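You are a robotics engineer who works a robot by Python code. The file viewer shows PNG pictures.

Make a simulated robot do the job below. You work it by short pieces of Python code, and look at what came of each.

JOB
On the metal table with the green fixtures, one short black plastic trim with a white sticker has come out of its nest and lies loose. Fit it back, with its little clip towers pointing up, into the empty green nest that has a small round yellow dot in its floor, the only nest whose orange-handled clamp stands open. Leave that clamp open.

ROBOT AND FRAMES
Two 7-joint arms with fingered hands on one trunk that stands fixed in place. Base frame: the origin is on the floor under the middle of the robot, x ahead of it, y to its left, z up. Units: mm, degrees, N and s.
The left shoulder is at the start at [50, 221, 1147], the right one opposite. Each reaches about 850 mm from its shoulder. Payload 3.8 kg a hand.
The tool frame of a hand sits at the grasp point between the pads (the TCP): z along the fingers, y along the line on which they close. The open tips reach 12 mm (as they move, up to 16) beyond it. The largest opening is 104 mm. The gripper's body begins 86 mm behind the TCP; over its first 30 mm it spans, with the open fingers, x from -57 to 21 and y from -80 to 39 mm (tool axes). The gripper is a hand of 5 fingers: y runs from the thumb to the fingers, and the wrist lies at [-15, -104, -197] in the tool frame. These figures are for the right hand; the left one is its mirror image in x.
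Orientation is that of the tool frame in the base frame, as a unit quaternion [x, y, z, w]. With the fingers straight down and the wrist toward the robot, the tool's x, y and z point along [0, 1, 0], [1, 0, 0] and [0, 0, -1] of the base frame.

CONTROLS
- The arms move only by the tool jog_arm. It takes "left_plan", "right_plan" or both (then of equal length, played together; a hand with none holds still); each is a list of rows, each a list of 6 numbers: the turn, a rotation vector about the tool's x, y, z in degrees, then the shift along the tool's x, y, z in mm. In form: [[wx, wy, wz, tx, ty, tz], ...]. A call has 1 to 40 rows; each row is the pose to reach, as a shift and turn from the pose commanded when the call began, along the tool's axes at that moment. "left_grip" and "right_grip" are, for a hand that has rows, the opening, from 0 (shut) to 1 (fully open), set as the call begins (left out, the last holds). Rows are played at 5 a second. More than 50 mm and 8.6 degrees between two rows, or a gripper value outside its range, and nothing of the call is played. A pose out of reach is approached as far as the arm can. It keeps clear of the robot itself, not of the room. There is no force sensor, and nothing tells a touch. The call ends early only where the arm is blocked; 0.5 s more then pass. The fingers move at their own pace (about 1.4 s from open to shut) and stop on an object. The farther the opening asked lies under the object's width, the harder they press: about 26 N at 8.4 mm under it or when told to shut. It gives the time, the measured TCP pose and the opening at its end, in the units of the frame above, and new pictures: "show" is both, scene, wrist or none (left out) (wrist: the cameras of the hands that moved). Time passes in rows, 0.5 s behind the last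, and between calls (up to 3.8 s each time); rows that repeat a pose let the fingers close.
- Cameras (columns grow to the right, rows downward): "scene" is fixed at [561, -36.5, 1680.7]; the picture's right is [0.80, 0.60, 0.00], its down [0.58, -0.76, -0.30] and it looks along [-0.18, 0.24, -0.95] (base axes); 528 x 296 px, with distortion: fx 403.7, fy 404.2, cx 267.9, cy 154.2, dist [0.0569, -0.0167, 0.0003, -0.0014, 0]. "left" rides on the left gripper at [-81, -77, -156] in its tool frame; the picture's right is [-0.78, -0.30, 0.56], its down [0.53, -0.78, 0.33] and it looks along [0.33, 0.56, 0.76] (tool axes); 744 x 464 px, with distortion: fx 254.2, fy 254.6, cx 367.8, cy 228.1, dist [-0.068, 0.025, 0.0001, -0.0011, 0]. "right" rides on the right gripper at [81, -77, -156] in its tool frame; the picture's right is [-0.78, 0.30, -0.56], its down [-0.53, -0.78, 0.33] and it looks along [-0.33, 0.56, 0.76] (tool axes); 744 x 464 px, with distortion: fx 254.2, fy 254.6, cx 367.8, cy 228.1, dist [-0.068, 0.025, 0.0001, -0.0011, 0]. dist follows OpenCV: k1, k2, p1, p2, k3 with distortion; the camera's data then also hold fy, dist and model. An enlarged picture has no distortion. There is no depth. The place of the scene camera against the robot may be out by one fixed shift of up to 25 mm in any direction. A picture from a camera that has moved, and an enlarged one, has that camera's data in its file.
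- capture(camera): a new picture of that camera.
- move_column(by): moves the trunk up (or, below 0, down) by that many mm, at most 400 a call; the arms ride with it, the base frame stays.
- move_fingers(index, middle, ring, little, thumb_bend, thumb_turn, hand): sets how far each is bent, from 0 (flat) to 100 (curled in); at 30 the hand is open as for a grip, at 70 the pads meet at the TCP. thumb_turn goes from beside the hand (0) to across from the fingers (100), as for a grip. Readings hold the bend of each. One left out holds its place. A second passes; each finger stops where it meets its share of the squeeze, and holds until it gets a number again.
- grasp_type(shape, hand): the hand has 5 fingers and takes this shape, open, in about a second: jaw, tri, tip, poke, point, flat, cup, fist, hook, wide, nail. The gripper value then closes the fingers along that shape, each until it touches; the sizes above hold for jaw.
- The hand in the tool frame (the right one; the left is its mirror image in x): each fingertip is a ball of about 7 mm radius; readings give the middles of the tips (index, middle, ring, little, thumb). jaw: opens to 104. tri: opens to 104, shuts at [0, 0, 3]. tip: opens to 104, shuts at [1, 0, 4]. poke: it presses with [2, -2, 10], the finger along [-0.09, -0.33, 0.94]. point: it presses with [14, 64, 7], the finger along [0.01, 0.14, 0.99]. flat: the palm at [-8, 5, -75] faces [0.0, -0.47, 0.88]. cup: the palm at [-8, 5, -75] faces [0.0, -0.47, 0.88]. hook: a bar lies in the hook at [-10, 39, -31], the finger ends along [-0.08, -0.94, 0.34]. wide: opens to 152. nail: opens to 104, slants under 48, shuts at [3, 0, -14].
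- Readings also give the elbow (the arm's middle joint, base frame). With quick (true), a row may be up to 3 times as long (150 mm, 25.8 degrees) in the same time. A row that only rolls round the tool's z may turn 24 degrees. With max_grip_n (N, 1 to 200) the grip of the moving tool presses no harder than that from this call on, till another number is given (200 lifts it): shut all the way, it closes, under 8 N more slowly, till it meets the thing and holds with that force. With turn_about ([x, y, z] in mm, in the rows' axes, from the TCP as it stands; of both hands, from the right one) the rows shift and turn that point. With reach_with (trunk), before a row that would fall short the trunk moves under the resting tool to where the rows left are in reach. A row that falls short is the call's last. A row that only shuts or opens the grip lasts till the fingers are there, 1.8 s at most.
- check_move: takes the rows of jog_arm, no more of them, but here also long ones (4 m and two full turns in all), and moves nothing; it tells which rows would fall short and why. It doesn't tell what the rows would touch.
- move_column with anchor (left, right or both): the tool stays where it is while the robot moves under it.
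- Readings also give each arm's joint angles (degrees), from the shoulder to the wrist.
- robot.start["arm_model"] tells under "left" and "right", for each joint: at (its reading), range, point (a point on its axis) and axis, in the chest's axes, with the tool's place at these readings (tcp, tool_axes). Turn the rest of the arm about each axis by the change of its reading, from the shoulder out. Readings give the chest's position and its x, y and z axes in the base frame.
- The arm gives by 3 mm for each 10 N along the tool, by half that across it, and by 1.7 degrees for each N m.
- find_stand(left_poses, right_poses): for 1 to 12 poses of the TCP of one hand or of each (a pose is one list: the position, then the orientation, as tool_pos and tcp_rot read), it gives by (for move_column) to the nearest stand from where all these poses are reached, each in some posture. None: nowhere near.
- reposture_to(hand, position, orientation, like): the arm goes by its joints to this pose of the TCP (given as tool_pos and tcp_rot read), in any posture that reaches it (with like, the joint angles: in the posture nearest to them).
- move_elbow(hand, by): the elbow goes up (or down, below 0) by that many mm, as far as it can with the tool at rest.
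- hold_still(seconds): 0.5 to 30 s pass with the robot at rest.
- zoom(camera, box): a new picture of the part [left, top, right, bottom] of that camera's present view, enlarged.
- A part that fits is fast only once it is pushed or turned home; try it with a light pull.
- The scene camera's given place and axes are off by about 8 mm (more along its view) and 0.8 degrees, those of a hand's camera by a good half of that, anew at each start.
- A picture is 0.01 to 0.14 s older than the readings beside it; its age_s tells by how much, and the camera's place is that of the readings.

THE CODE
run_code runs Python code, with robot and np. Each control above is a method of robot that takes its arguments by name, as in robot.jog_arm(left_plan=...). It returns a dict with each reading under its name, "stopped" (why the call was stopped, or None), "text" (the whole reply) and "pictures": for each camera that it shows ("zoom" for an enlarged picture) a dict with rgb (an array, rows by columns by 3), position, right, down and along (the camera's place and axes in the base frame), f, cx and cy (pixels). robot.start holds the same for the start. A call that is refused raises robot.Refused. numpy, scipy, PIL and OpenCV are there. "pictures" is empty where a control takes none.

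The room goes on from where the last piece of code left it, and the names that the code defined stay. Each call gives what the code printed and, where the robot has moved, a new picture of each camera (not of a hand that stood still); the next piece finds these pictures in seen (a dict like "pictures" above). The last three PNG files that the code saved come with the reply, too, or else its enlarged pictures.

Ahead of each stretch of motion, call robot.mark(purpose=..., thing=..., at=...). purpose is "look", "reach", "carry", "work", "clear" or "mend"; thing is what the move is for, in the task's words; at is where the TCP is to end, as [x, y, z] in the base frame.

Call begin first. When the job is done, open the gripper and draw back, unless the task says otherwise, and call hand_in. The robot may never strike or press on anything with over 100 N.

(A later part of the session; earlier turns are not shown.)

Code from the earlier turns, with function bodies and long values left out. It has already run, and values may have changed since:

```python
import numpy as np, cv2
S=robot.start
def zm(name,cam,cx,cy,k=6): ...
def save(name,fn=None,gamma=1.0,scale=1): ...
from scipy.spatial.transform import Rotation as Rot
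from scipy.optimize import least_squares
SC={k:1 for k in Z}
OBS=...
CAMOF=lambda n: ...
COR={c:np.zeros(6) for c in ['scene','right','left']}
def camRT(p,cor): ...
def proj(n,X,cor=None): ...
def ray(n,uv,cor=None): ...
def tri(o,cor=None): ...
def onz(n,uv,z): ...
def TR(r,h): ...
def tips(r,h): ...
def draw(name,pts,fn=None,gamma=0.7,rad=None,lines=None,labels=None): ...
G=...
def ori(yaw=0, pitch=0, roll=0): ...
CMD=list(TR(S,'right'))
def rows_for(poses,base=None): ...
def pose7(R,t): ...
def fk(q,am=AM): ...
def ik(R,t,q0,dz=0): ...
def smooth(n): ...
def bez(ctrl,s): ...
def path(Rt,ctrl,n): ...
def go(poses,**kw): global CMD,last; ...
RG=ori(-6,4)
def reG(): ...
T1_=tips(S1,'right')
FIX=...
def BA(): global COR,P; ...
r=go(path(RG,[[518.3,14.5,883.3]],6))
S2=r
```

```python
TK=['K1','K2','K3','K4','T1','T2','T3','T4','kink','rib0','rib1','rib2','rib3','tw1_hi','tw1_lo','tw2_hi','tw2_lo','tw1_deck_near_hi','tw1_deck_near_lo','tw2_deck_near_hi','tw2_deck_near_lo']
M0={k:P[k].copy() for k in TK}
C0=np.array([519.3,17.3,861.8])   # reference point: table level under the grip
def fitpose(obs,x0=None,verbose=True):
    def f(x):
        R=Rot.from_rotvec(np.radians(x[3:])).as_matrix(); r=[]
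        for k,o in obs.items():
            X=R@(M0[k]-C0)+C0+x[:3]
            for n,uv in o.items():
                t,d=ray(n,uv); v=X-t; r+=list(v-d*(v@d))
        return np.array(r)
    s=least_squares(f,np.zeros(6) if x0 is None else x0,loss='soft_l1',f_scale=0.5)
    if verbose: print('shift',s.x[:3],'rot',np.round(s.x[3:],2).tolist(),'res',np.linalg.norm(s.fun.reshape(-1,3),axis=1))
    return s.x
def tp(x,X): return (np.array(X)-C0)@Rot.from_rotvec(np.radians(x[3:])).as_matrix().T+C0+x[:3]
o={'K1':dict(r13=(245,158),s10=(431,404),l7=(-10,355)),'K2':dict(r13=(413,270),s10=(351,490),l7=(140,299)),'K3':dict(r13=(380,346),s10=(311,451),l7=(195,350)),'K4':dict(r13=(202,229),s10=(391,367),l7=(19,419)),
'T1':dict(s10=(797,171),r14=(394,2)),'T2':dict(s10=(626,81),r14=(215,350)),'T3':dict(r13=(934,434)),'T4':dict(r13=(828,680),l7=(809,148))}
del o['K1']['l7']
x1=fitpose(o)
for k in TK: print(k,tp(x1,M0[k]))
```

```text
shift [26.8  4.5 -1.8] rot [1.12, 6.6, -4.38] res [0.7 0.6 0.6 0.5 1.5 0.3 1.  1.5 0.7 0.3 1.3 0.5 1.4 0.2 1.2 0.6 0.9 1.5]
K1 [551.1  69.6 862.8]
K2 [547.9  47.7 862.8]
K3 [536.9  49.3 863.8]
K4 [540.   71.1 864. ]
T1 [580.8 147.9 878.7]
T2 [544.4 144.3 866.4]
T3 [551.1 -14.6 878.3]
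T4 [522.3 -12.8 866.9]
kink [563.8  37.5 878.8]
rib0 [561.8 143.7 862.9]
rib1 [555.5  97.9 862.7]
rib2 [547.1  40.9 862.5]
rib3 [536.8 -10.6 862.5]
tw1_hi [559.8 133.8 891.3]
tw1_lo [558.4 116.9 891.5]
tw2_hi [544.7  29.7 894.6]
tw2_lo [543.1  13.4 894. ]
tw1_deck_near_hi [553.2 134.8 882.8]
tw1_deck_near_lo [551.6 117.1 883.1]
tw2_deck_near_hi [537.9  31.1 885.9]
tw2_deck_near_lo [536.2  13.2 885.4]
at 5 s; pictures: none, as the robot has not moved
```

```python
robot.mark(purpose='mend',thing='loose black trim',at=[543,19,914])
RG2=ori(-10,4)
p0=CMD[1].copy()
ps=[(RG,p0+[0,0,4]),(RG,p0+[0,0,11]),(RG,p0+[0.5,0,19]),(ori(-7,4),p0+[5,1,26]),(ori(-8.5,4),p0+[14,2.5,30]),(ori(-9.6,4),p0+[21,3.5,31]),(RG2,p0+[24,4,31])]
r=go(ps); S3=r
zm('r15','right',335,270,k=5); SC['r15']=1.5; draw('r15',[],gamma=0.5)
zm('r16','right',190,115,k=3.3); SC['r16']=1.5; draw('r16',[P[k] for k in ['dot','sA','sB','sD','sE','sC']],gamma=0.6)
zm('l8','left',650,170,k=4); SC['l8']=1.5; draw('l8',tips(r,'right')[[0,1,4]],gamma=0.5)
```

```text
t 6.9 pos [545.7  18.6 914.8] cmd [542.3  18.5 914.3] rot err [0.02, 0.09, 0.26] open 47.2
tips tool [[9.2, 30.1, 4.0], [-9.7, 31.2, 3.5], [-24.4, -6.4, -55.4], [-36.0, -7.0, -61.2], [-0.6, -30.6, 1.5]] [52.0, 52.0, 95.0, 96.0, 50.0, 100.0]
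tips base [[577.1, 22.5, 912.9], [575.0, 3.7, 913.4], [531.6, -3.7, 969.6], [528.6, -15.0, 975.4], [515.6, 23.2, 911.2]]
joints [89.2, 19.8, -87.3, 98.7, 40.7, -89.6, 88.2] chest [11.7, 1.2, 1150.3] left [500.7, 325.3, 1154.3]
at 7 s; pictures: scene, right, r15.png, r16.png, l8.png
```

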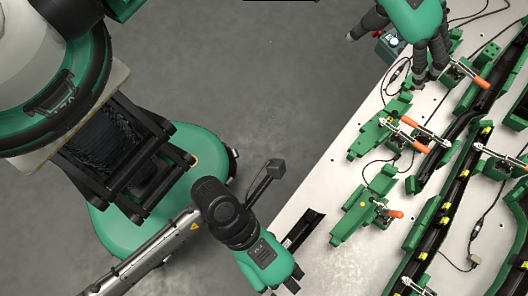

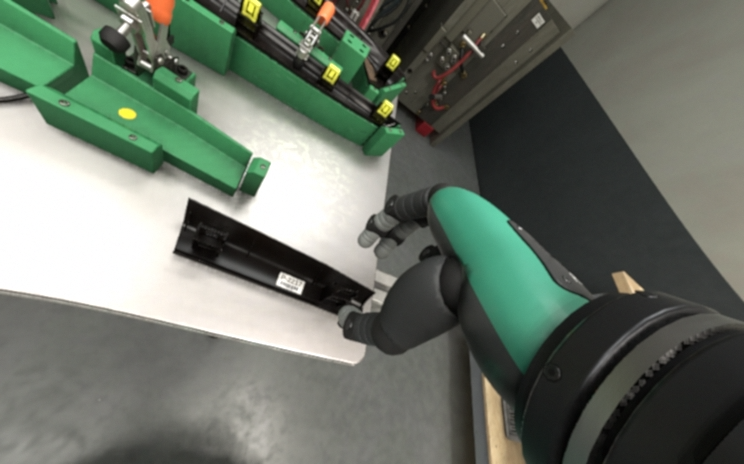

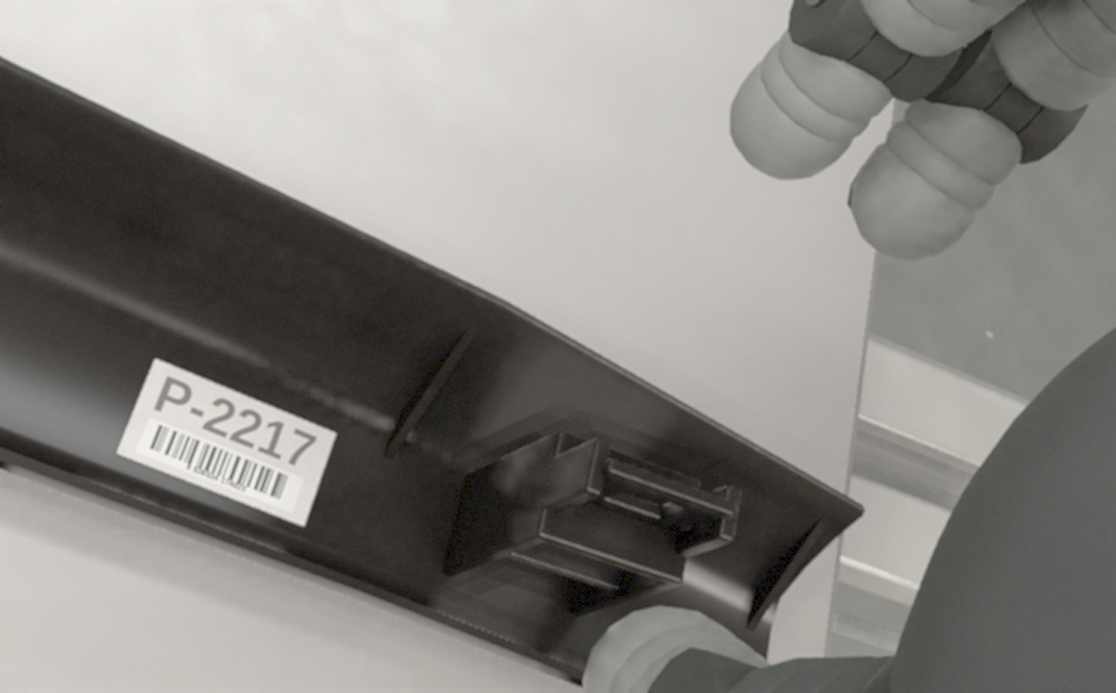

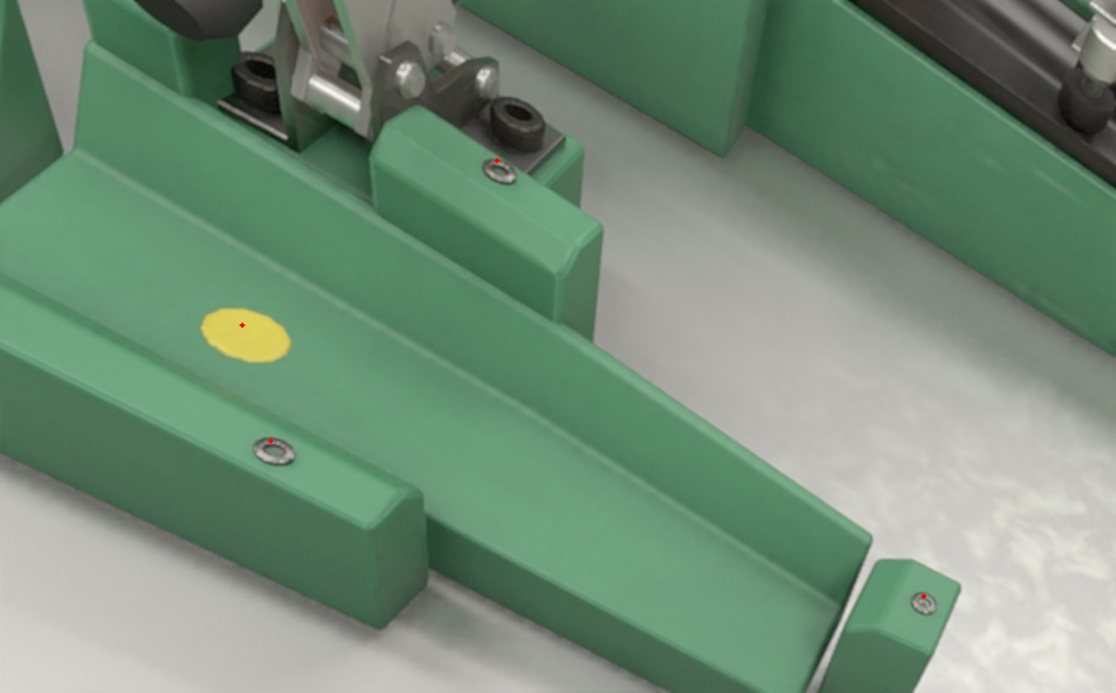

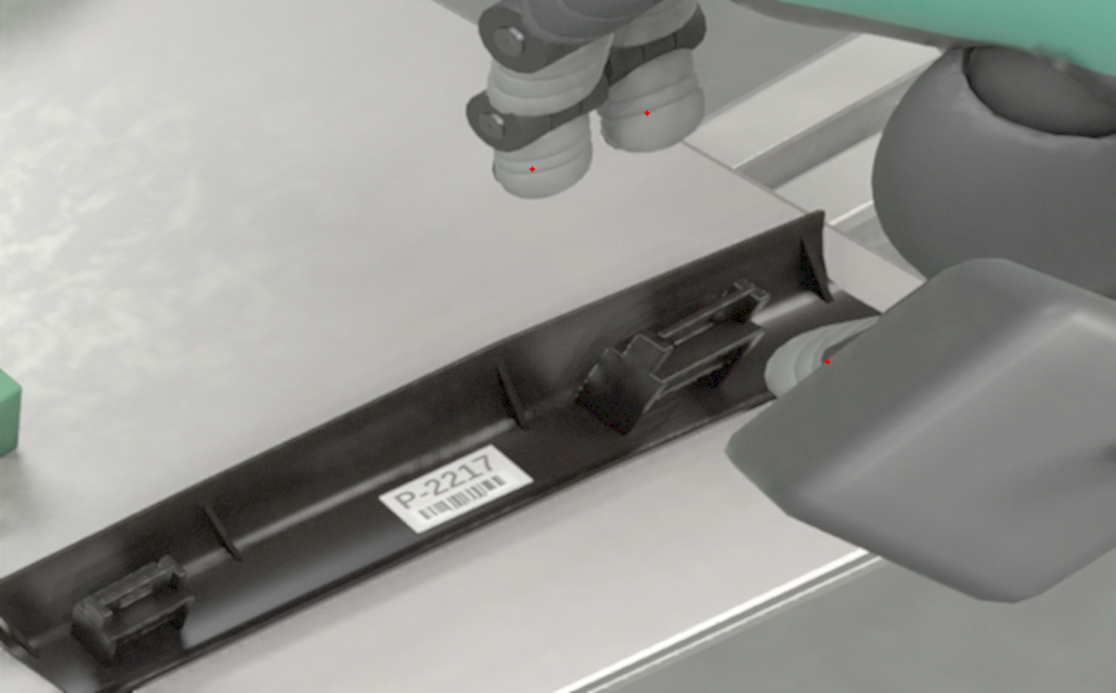

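```python
zm('l9','left',520,200,k=4); SC['l9']=1.5; draw('l9',[P[k] for k in ['dot','sA','sB','sD','sE','sC','sF']],gamma=0.6)
zm('s11','scene',305,232,k=5); SC['s11']=2; draw('s11',[P[k] for k in ['sE','sB']],gamma=0.5)
zm('r17','right',215,225,k=5); SC['r17']=1.5; draw('r17',[],gamma=0.5)
```

```text
at 7 s; pictures: l9.png, s11.png, r17.png
```

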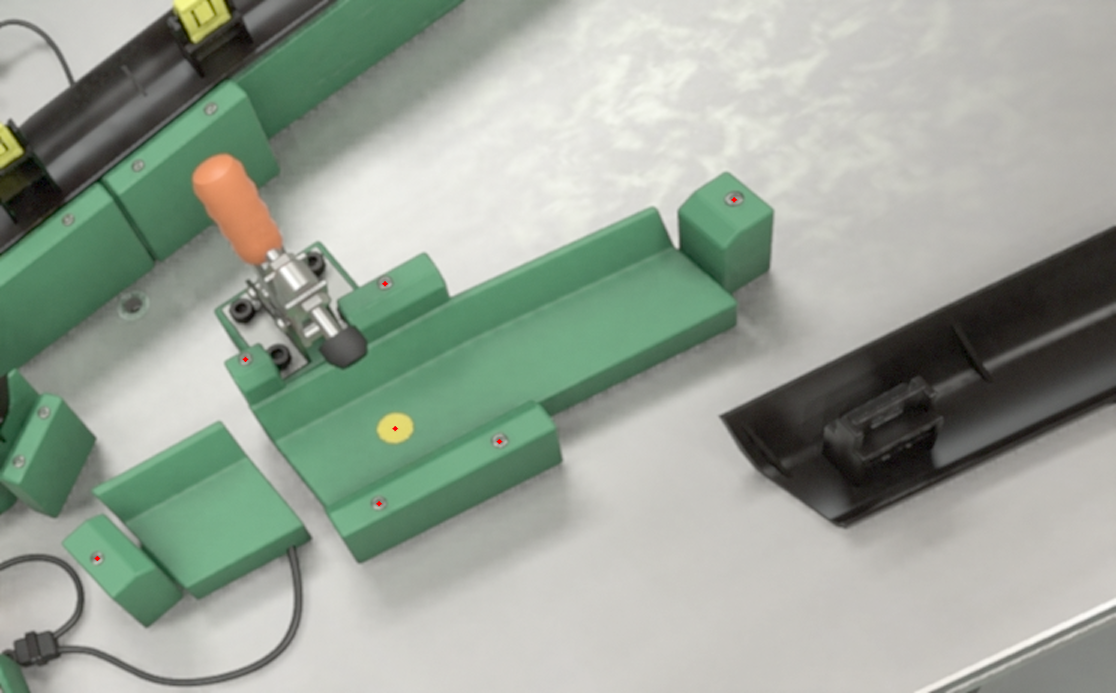

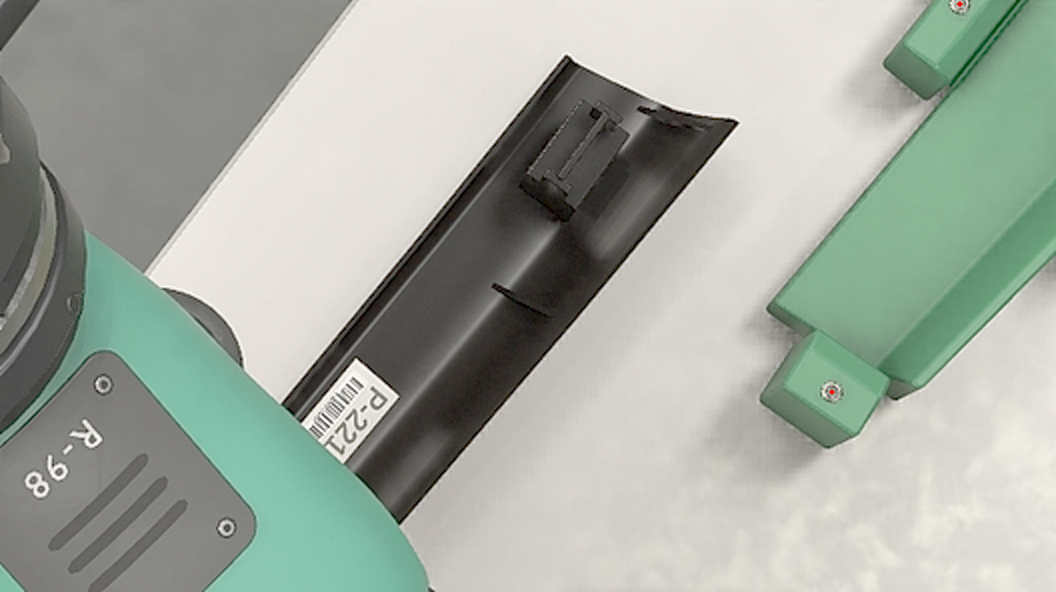

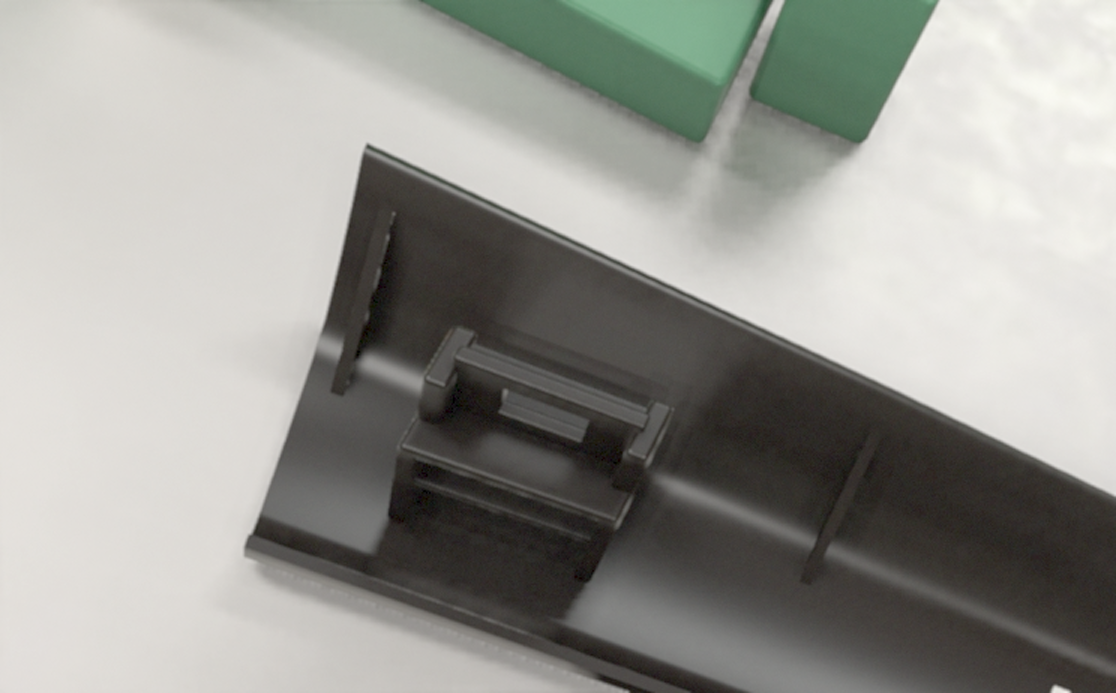

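```python
o={'K1':dict(r15=(156,358),s11=(399,396),l8=(379,497)),'K2':dict(r15=(337,432),l8=(493,445)),'K3':dict(r15=(305,528),l8=(533,481)),'K4':dict(r15=(116,453),s11=(357,358),l8=(418,534)),
'T1':dict(s11=(738,121),r17=(367,146),l9=(721,415)),'T2':dict(s11=(567,56),r17=(246,553),l9=(845,526)),'T3':dict(r15=(863,510),l8=(822,211))}
x2=fitpose({k:{n:v for n,v in d.items() if n[0]!='r'} for k,d in o.items()})
x2r=fitpose({k:{n:v for n,v in d.items() if n[0]=='r'} for k,d in o.items()})
x2a=fitpose(o)
# residual of the right camera on fixed points
for k,uv in dict(dot=(246,335),sB=(273,451),sD=(499,171),sE=(924,603)).items():
    t,d=ray('r16',uv); v=P[k]-t; print(k,v-d*(v@d))
for k,dd in o.items():
    for n,uv in dd.items():
        if n[0]=='r':
            t,d=ray(n,uv); v=tp(x2,M0[k])-t; print(k,v-d*(v@d))
for k in TK: print(k,tp(x2,M0[k]))
print(tips(S3,'right')[[0,1,4]])
for a,b in [((799,110),(540,160)),((915,195),(652,112))]: print(tri(dict(r15=a,l8=b)))
```

```text
shift [24.7  2.1  0.2] rot [0.37, -0.28, 0.13] res [0.2 0.1 0.3 0.1 0.3 0.3 0.2 0.2 0.1 0.  0.1]
shift [24.4  1.5 -1.2] rot [0.15, -1.24, 0.27] res [0.1 0.1 0.2 0.2 0.2 0.2 0. ]
shift [24.5  1.8 -0.5] rot [-0.02, -0.17, 0.04] res [0.5 0.3 0.5 0.4 0.4 0.6 0.3 0.4 0.6 0.2 0.8 0.7 0.5 0.7 1.1 0.4 0.5 0.5]
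dot [0.7 0.8 0.9]
sB [0.8 0.6 0.8]
sD [0.7 0.6 1. ]
sE [0.8 0.6 0.6]
K1 [0.9 0.2 0.3]
K2 [0.8 0.1 0.2]
K3 [1.  0.3 0.2]
K4 [0.8 0.1 0.2]
T1 [1.2 0.7 0.7]
T2 [1.3 0.9 0.5]
T3 [0.9 0.  0.3]
K1 [544.9  67.5 864.5]
K2 [543.4  45.5 864.5]
K3 [532.3  46.2 864.2]
K4 [533.7  68.2 864.4]
T1 [566.3 148.1 882.4]
T2 [532.  141.5 865.9]
T3 [549.6 -16.3 881.4]
T4 [522.3 -16.9 866.6]
kink [558.   36.7 882.5]
rib0 [549.7 142.3 864.6]
rib1 [547.1  96.1 864.4]
rib2 [543.2  38.6 864.2]
rib3 [537.  -13.5 863.9]
tw1_hi [545.1 132.4 892.7]
tw1_lo [545.  115.5 893.1]
tw2_hi [537.8  27.5 896. ]
tw2_lo [537.5  11.1 895.5]
tw1_deck_near_hi [539.5 132.9 883.4]
tw1_deck_near_lo [539.3 115.1 883.8]
tw2_deck_near_hi [532.   28.3 886.5]
tw2_deck_near_lo [531.8  10.3 886.2]
[[577.1  22.5 912.9]
 [575.    3.7 913.4]
 [515.6  23.2 911.2]]
(array([579.7,  17.7, 908.3]), array([0.1, 0.1]))
(array([577.3,  -1.3, 906.2]), array([0.1, 0.1]))
at 7 s; pictures: none, as the robot has not moved
```

```python
CMD=[CMD[0],TR(S3,'right')[1].copy()]
RG=ori(-7,4)
robot.mark(purpose='reach',thing='loose black trim',at=[543,16,884])
r=go(path(RG,[[543.3,16.3,900],[543.3,16.3,883.5]],5)); S4=r
zm('r18','right',355,272,k=4); SC['r18']=1.5; draw('r18',list(tips(r,'right')[[0,1,4]])+[tp(x2,M0[k]) for k in TK],gamma=0.5)
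zm('l10','left',650,170,k=4); SC['l10']=1.5; draw('l10',list(tips(r,'right')[[0,1,4]])+[tp(x2,M0[k]) for k in TK],gamma=0.5)
```

```text
t 8.3 pos [541.5  15.9 883.1] cmd [543.3  16.3 883.5] rot err [-0.07, 0.11, -0.06] open 47.2
tips tool [[9.2, 30.1, 4.0], [-9.7, 31.2, 3.5], [-24.4, -6.4, -55.4], [-36.0, -7.0, -61.2], [-0.6, -30.6, 1.5]] [52.0, 52.0, 95.0, 96.0, 50.0, 100.0]
tips base [[572.7, 21.3, 881.1], [571.4, 2.4, 881.7], [528.4, -7.0, 938.0], [526.0, -18.4, 943.7], [511.2, 19.0, 879.5]]
joints [87.2, 21.2, -90.1, 99.4, 38.3, -85.2, 88.1] chest [11.6, 1.1, 1150.5] left [500.6, 325.2, 1154.4]
at 8 s; pictures: scene, right, r18.png, l10.png
```

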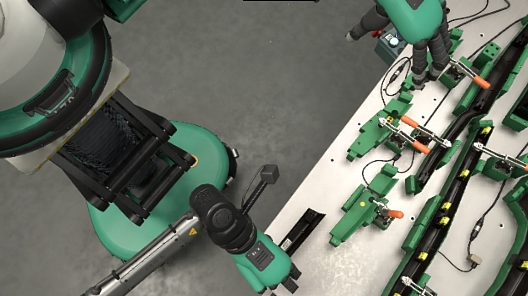

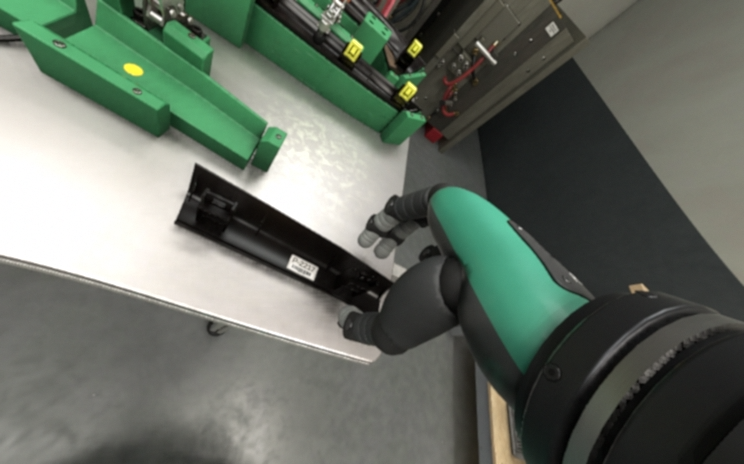

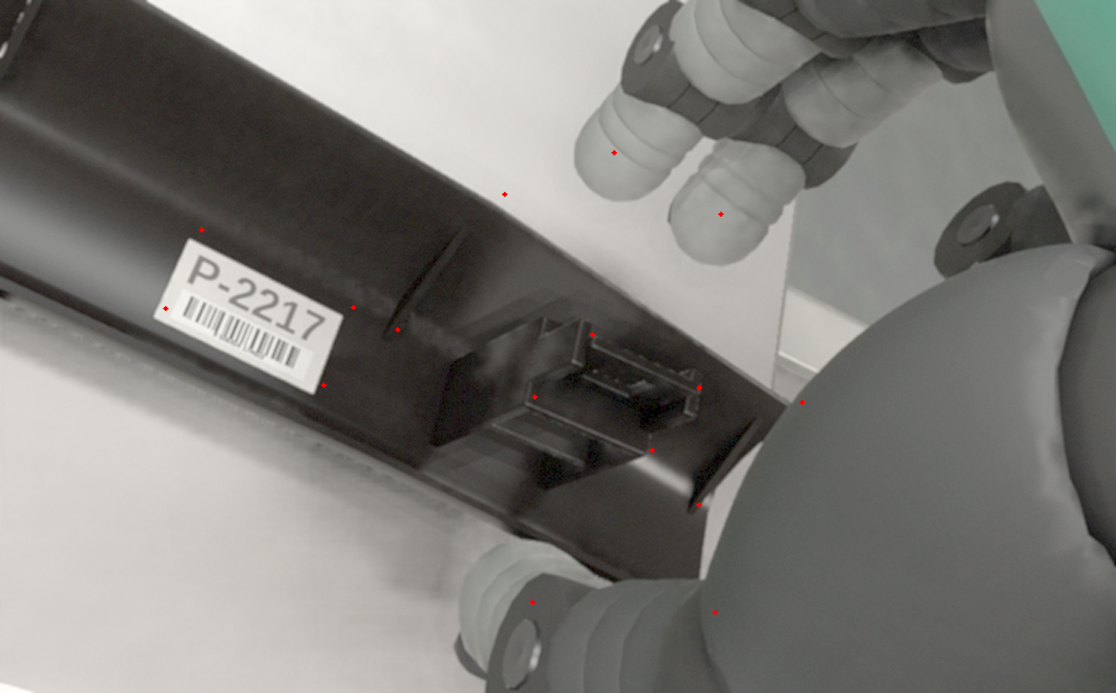

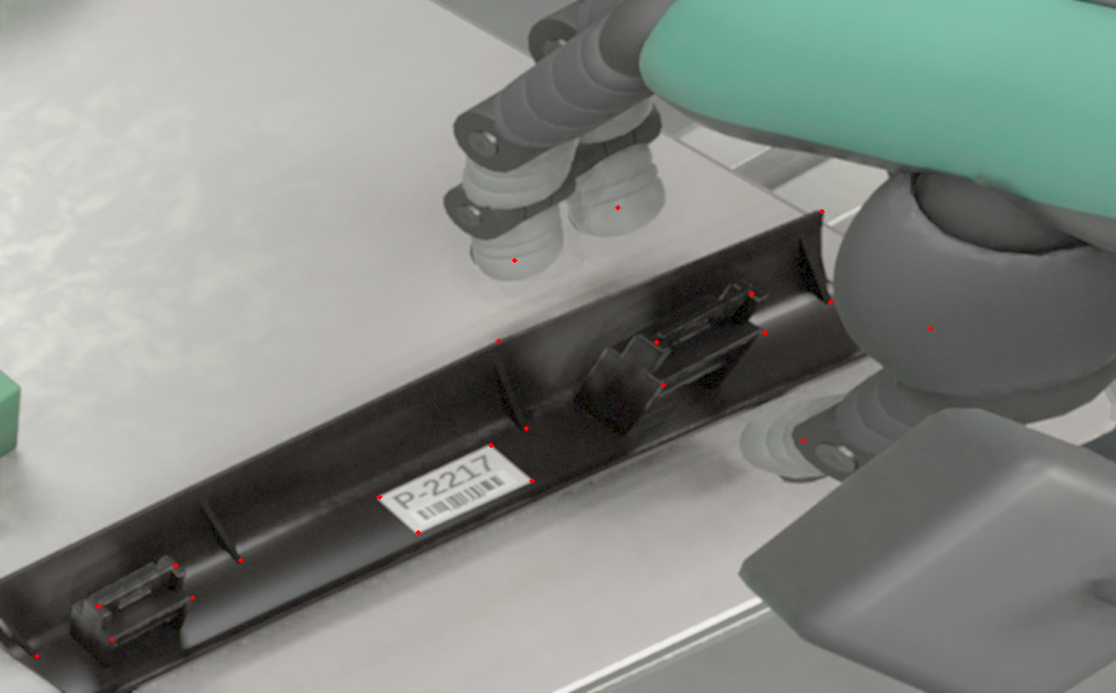

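```python
r=go([(RG,CMD[1].copy())],right_grip=0.0,max_grip_n=12); S5=r
zm('r19','right',340,272,k=4); SC['r19']=1.5; draw('r19',list(tips(r,'right')[[0,1,4]]),gamma=0.5)
zm('l11','left',640,175,k=3.6); SC['l11']=1.5; draw('l11',list(tips(r,'right')[[0,1,4]])+[tp(x2,M0[k]) for k in TK],gamma=0.5)
zm('s12','scene',305,232,k=5); SC['s12']=2; draw('s12',[tp(x2,M0[k]) for k in TK],gamma=0.5)
```

```text
t 10.4 pos [541.5  16.1 883.2] cmd [543.3  16.3 883.5] rot err [-0.07, 0.11, -0.22] open 17.8
tips tool [[8.9, 14.2, 5.0], [-8.7, 14.4, 3.3], [-26.0, -6.9, -61.4], [-36.3, -7.3, -67.6], [-0.1, -19.5, 3.1]] [64.0, 65.0, 99.0, 100.0, 61.0, 100.0]
tips base [[557.0, 23.1, 879.2], [554.9, 5.6, 880.9], [527.3, -8.2, 944.0], [525.2, -18.3, 950.2], [522.4, 18.4, 878.8]]
joints [87.2, 21.2, -90.1, 99.4, 38.3, -85.2, 88.1] chest [11.6, 1.2, 1150.5] left [500.7, 325.3, 1154.4]
at 10 s; pictures: scene, right, r19.png, l11.png, s12.png
```

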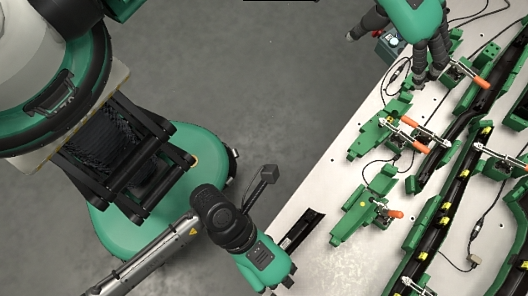

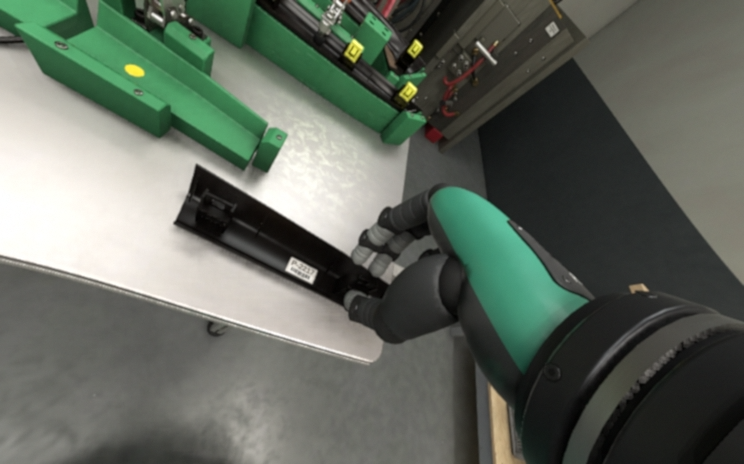

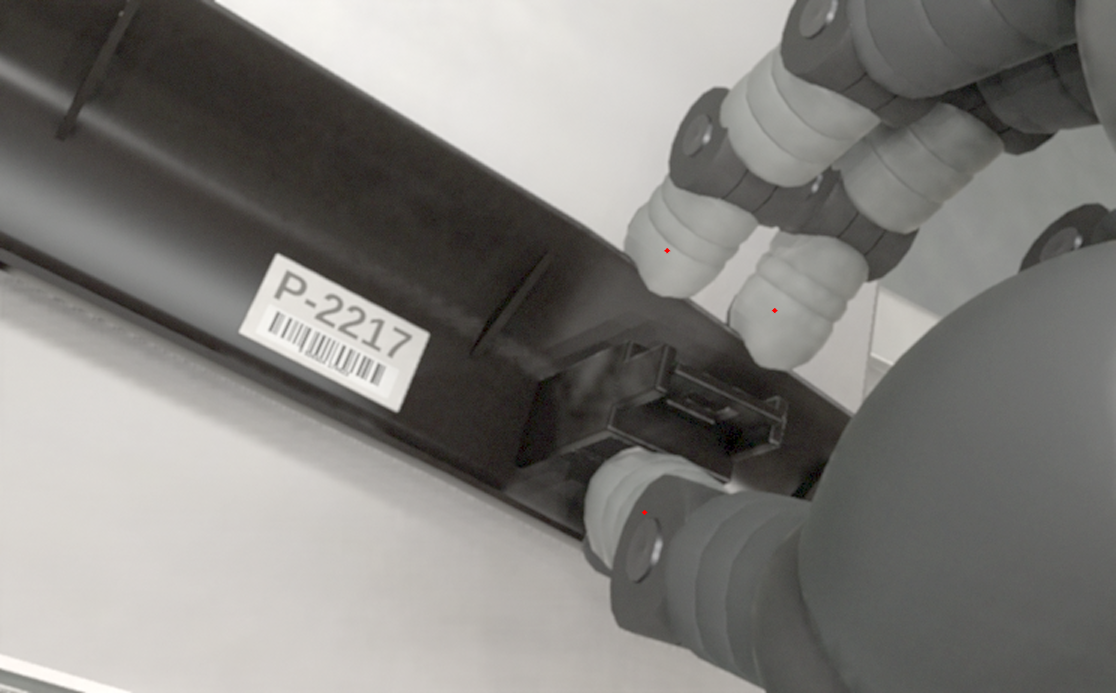

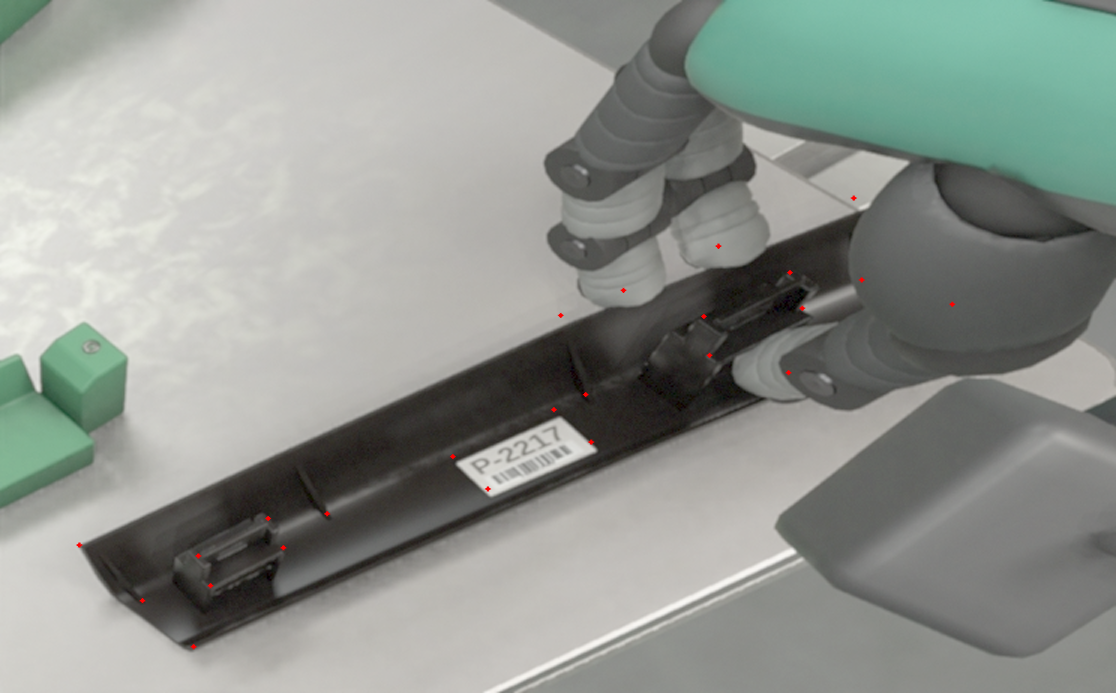

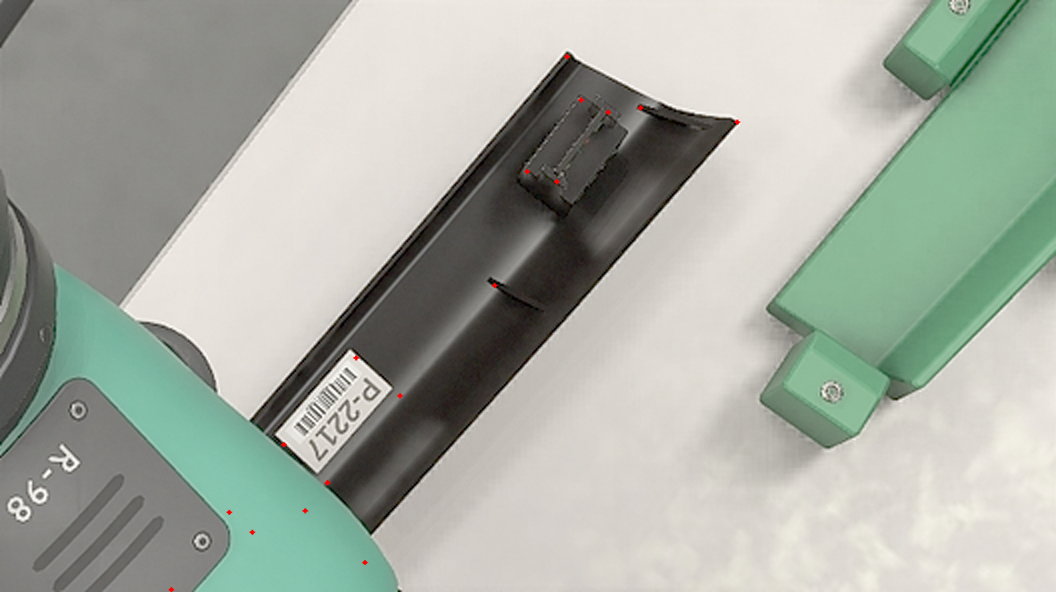

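```python
o={'K1':dict(r19=(277,253),s12=(394,391),l11=(455,462)),'K2':dict(r19=(431,332),s12=(319,474),l11=(560,417)),'K3':dict(r19=(398,412),s12=(275,433),l11=(599,449)),'K4':dict(r19=(238,331),s12=(350,349),l11=(492,497)),
'T1':dict(s12=(735,120),l11=(82,547)),'T2':dict(s12=(568,52),l11=(191,650))}
x3=fitpose({k:{n:v for n,v in d.items() if n[0]!='r'} for k,d in o.items()})
robot.mark(purpose='carry',thing='black trim',at=[616,161,898])
p0=CMD[1].copy()
r=go(path(RG,[p0+[0,0,25],p0+[2,5,42],p0+[6,40,44]],8)); S6=r
zm('r20','right',275,245,k=3.2); SC['r20']=1.5; draw('r20',list(tips(r,'right')[[0,1,4]]),gamma=0.5)
zm('l12','left',630,180,k=3.3); SC['l12']=1.5; draw('l12',list(tips(r,'right')[[0,1,4]])+[P['sE']],gamma=0.5)
zm('s13','scene',318,220,k=5); SC['s13']=2; draw('s13',[],gamma=0.5)
```

```text
shift [21.8  2.5  0.4] rot [-0.1, -1.67, -1.09] res [0.6 0.4 0.2 0.1 0.3 0.5 0.1 0.4 0.2 0.4 0.4 0.1]
t 12.4 pos [546.1  58.6 930.3] cmd [549.3  56.3 927.5] rot err [-0.07, 0.11, -0.06] open 17.9
tips tool [[8.9, 14.2, 5.0], [-8.7, 14.4, 3.3], [-25.2, -5.1, -65.0], [-37.8, -5.8, -70.0], [-0.1, -19.5, 3.1]] [64.0, 65.0, 100.0, 100.0, 61.0, 100.0]
tips base [[561.6, 65.6, 926.3], [559.5, 48.2, 928.0], [533.6, 34.9, 994.8], [531.0, 22.5, 999.8], [527.0, 60.9, 925.9]]
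joints [91.3, 13.2, -86.9, 93.2, 42.5, -89.3, 86.2] chest [10.7, -0.5, 1151.1] left [500.3, 325.2, 1154.9]
at 12 s; pictures: scene, right, r20.png, l12.png, s13.png
```

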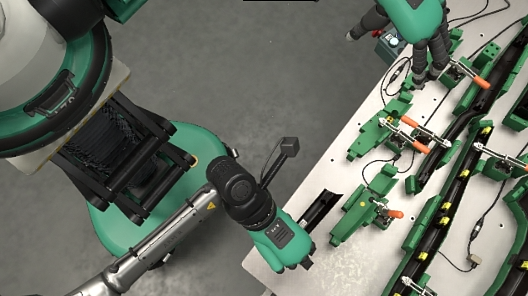

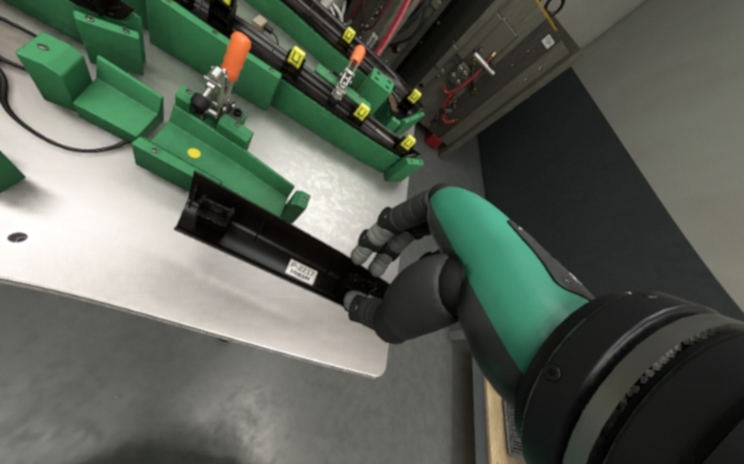

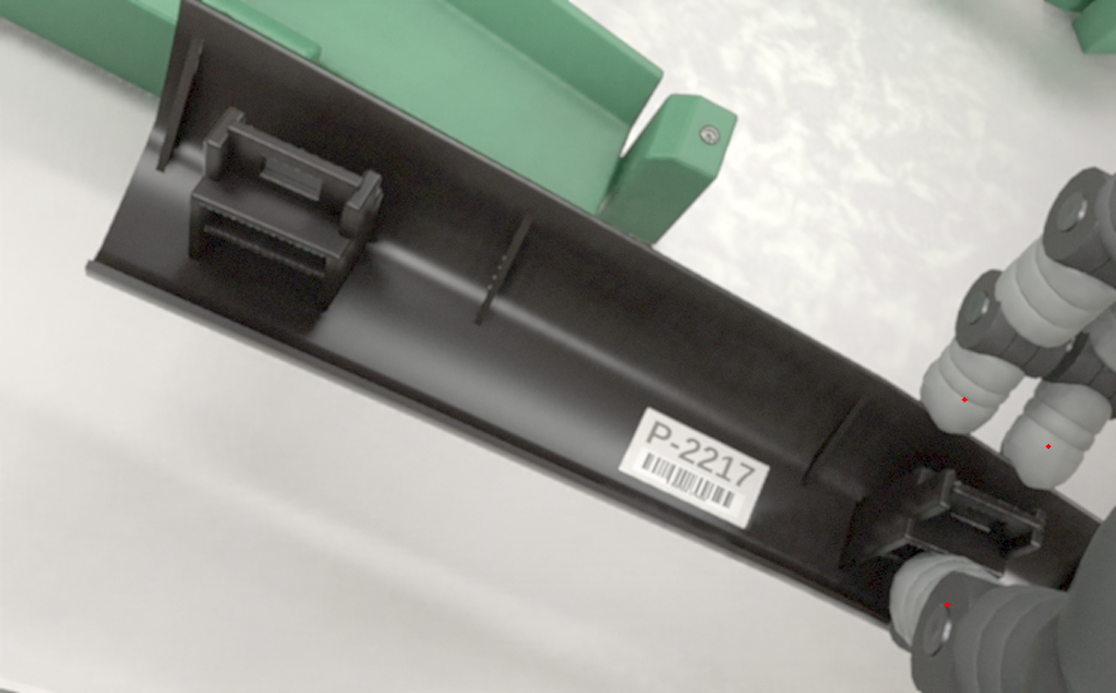

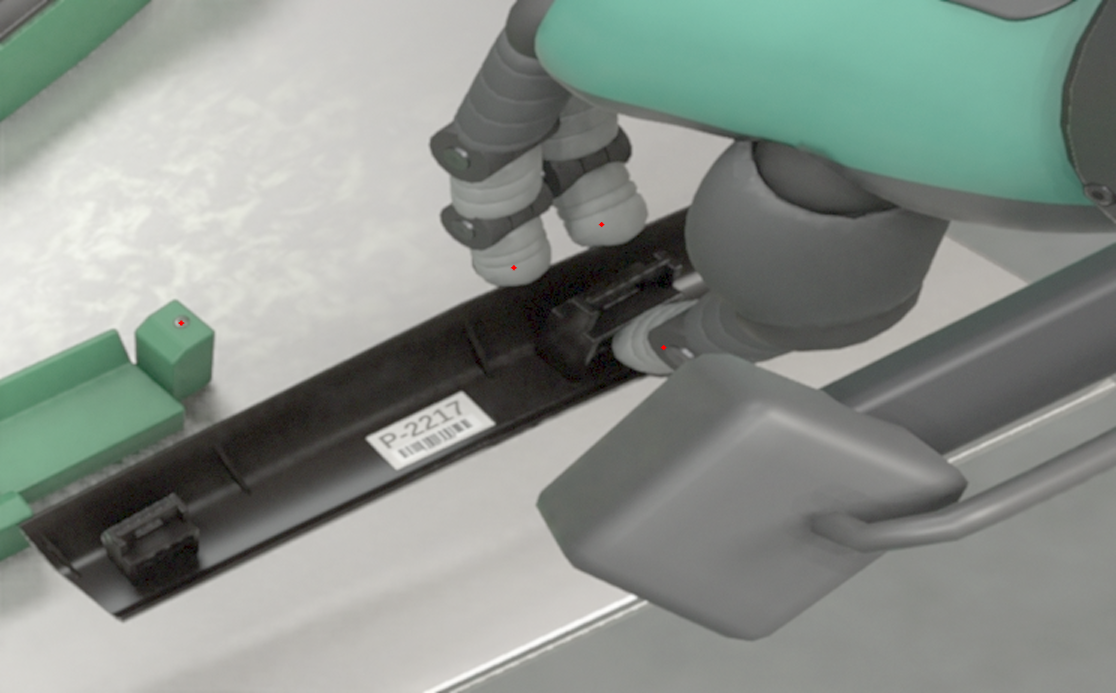

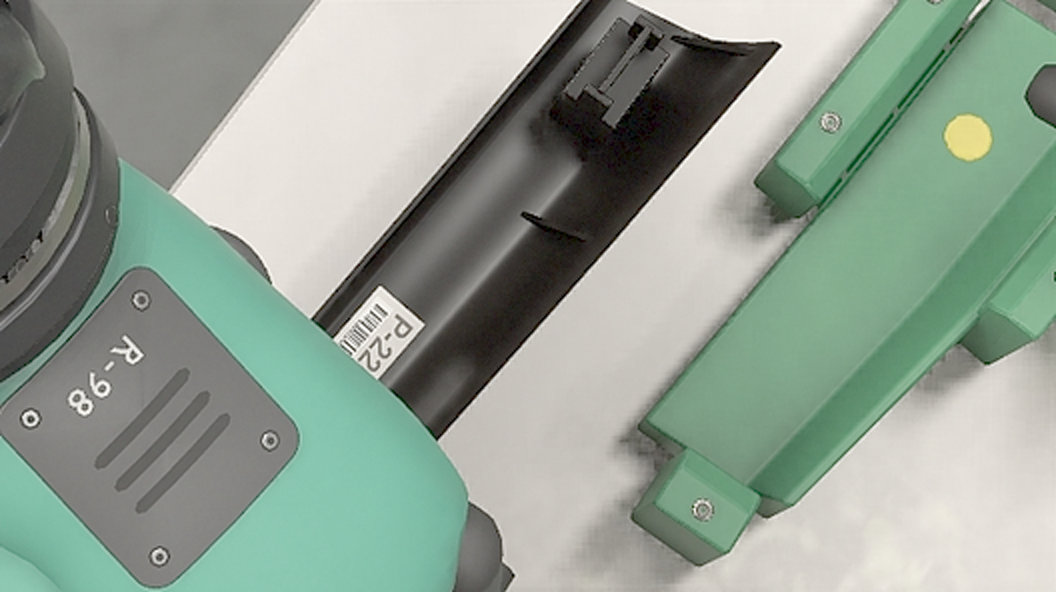

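```python
zm('r21','right',100,95,k=4); SC['r21']=1.5; draw('r21',[P[k] for k in P if k not in TK],gamma=0.7)
zm('r22','right',225,160,k=4); SC['r22']=1.5; draw('r22',[P[k] for k in P if k not in TK],gamma=0.7)
zm('s14','scene',385,168,k=6); SC['s14']=2; draw('s14',[],gamma=0.8)
```

```text
at 12 s; pictures: r21.png, r22.png, s14.png
```

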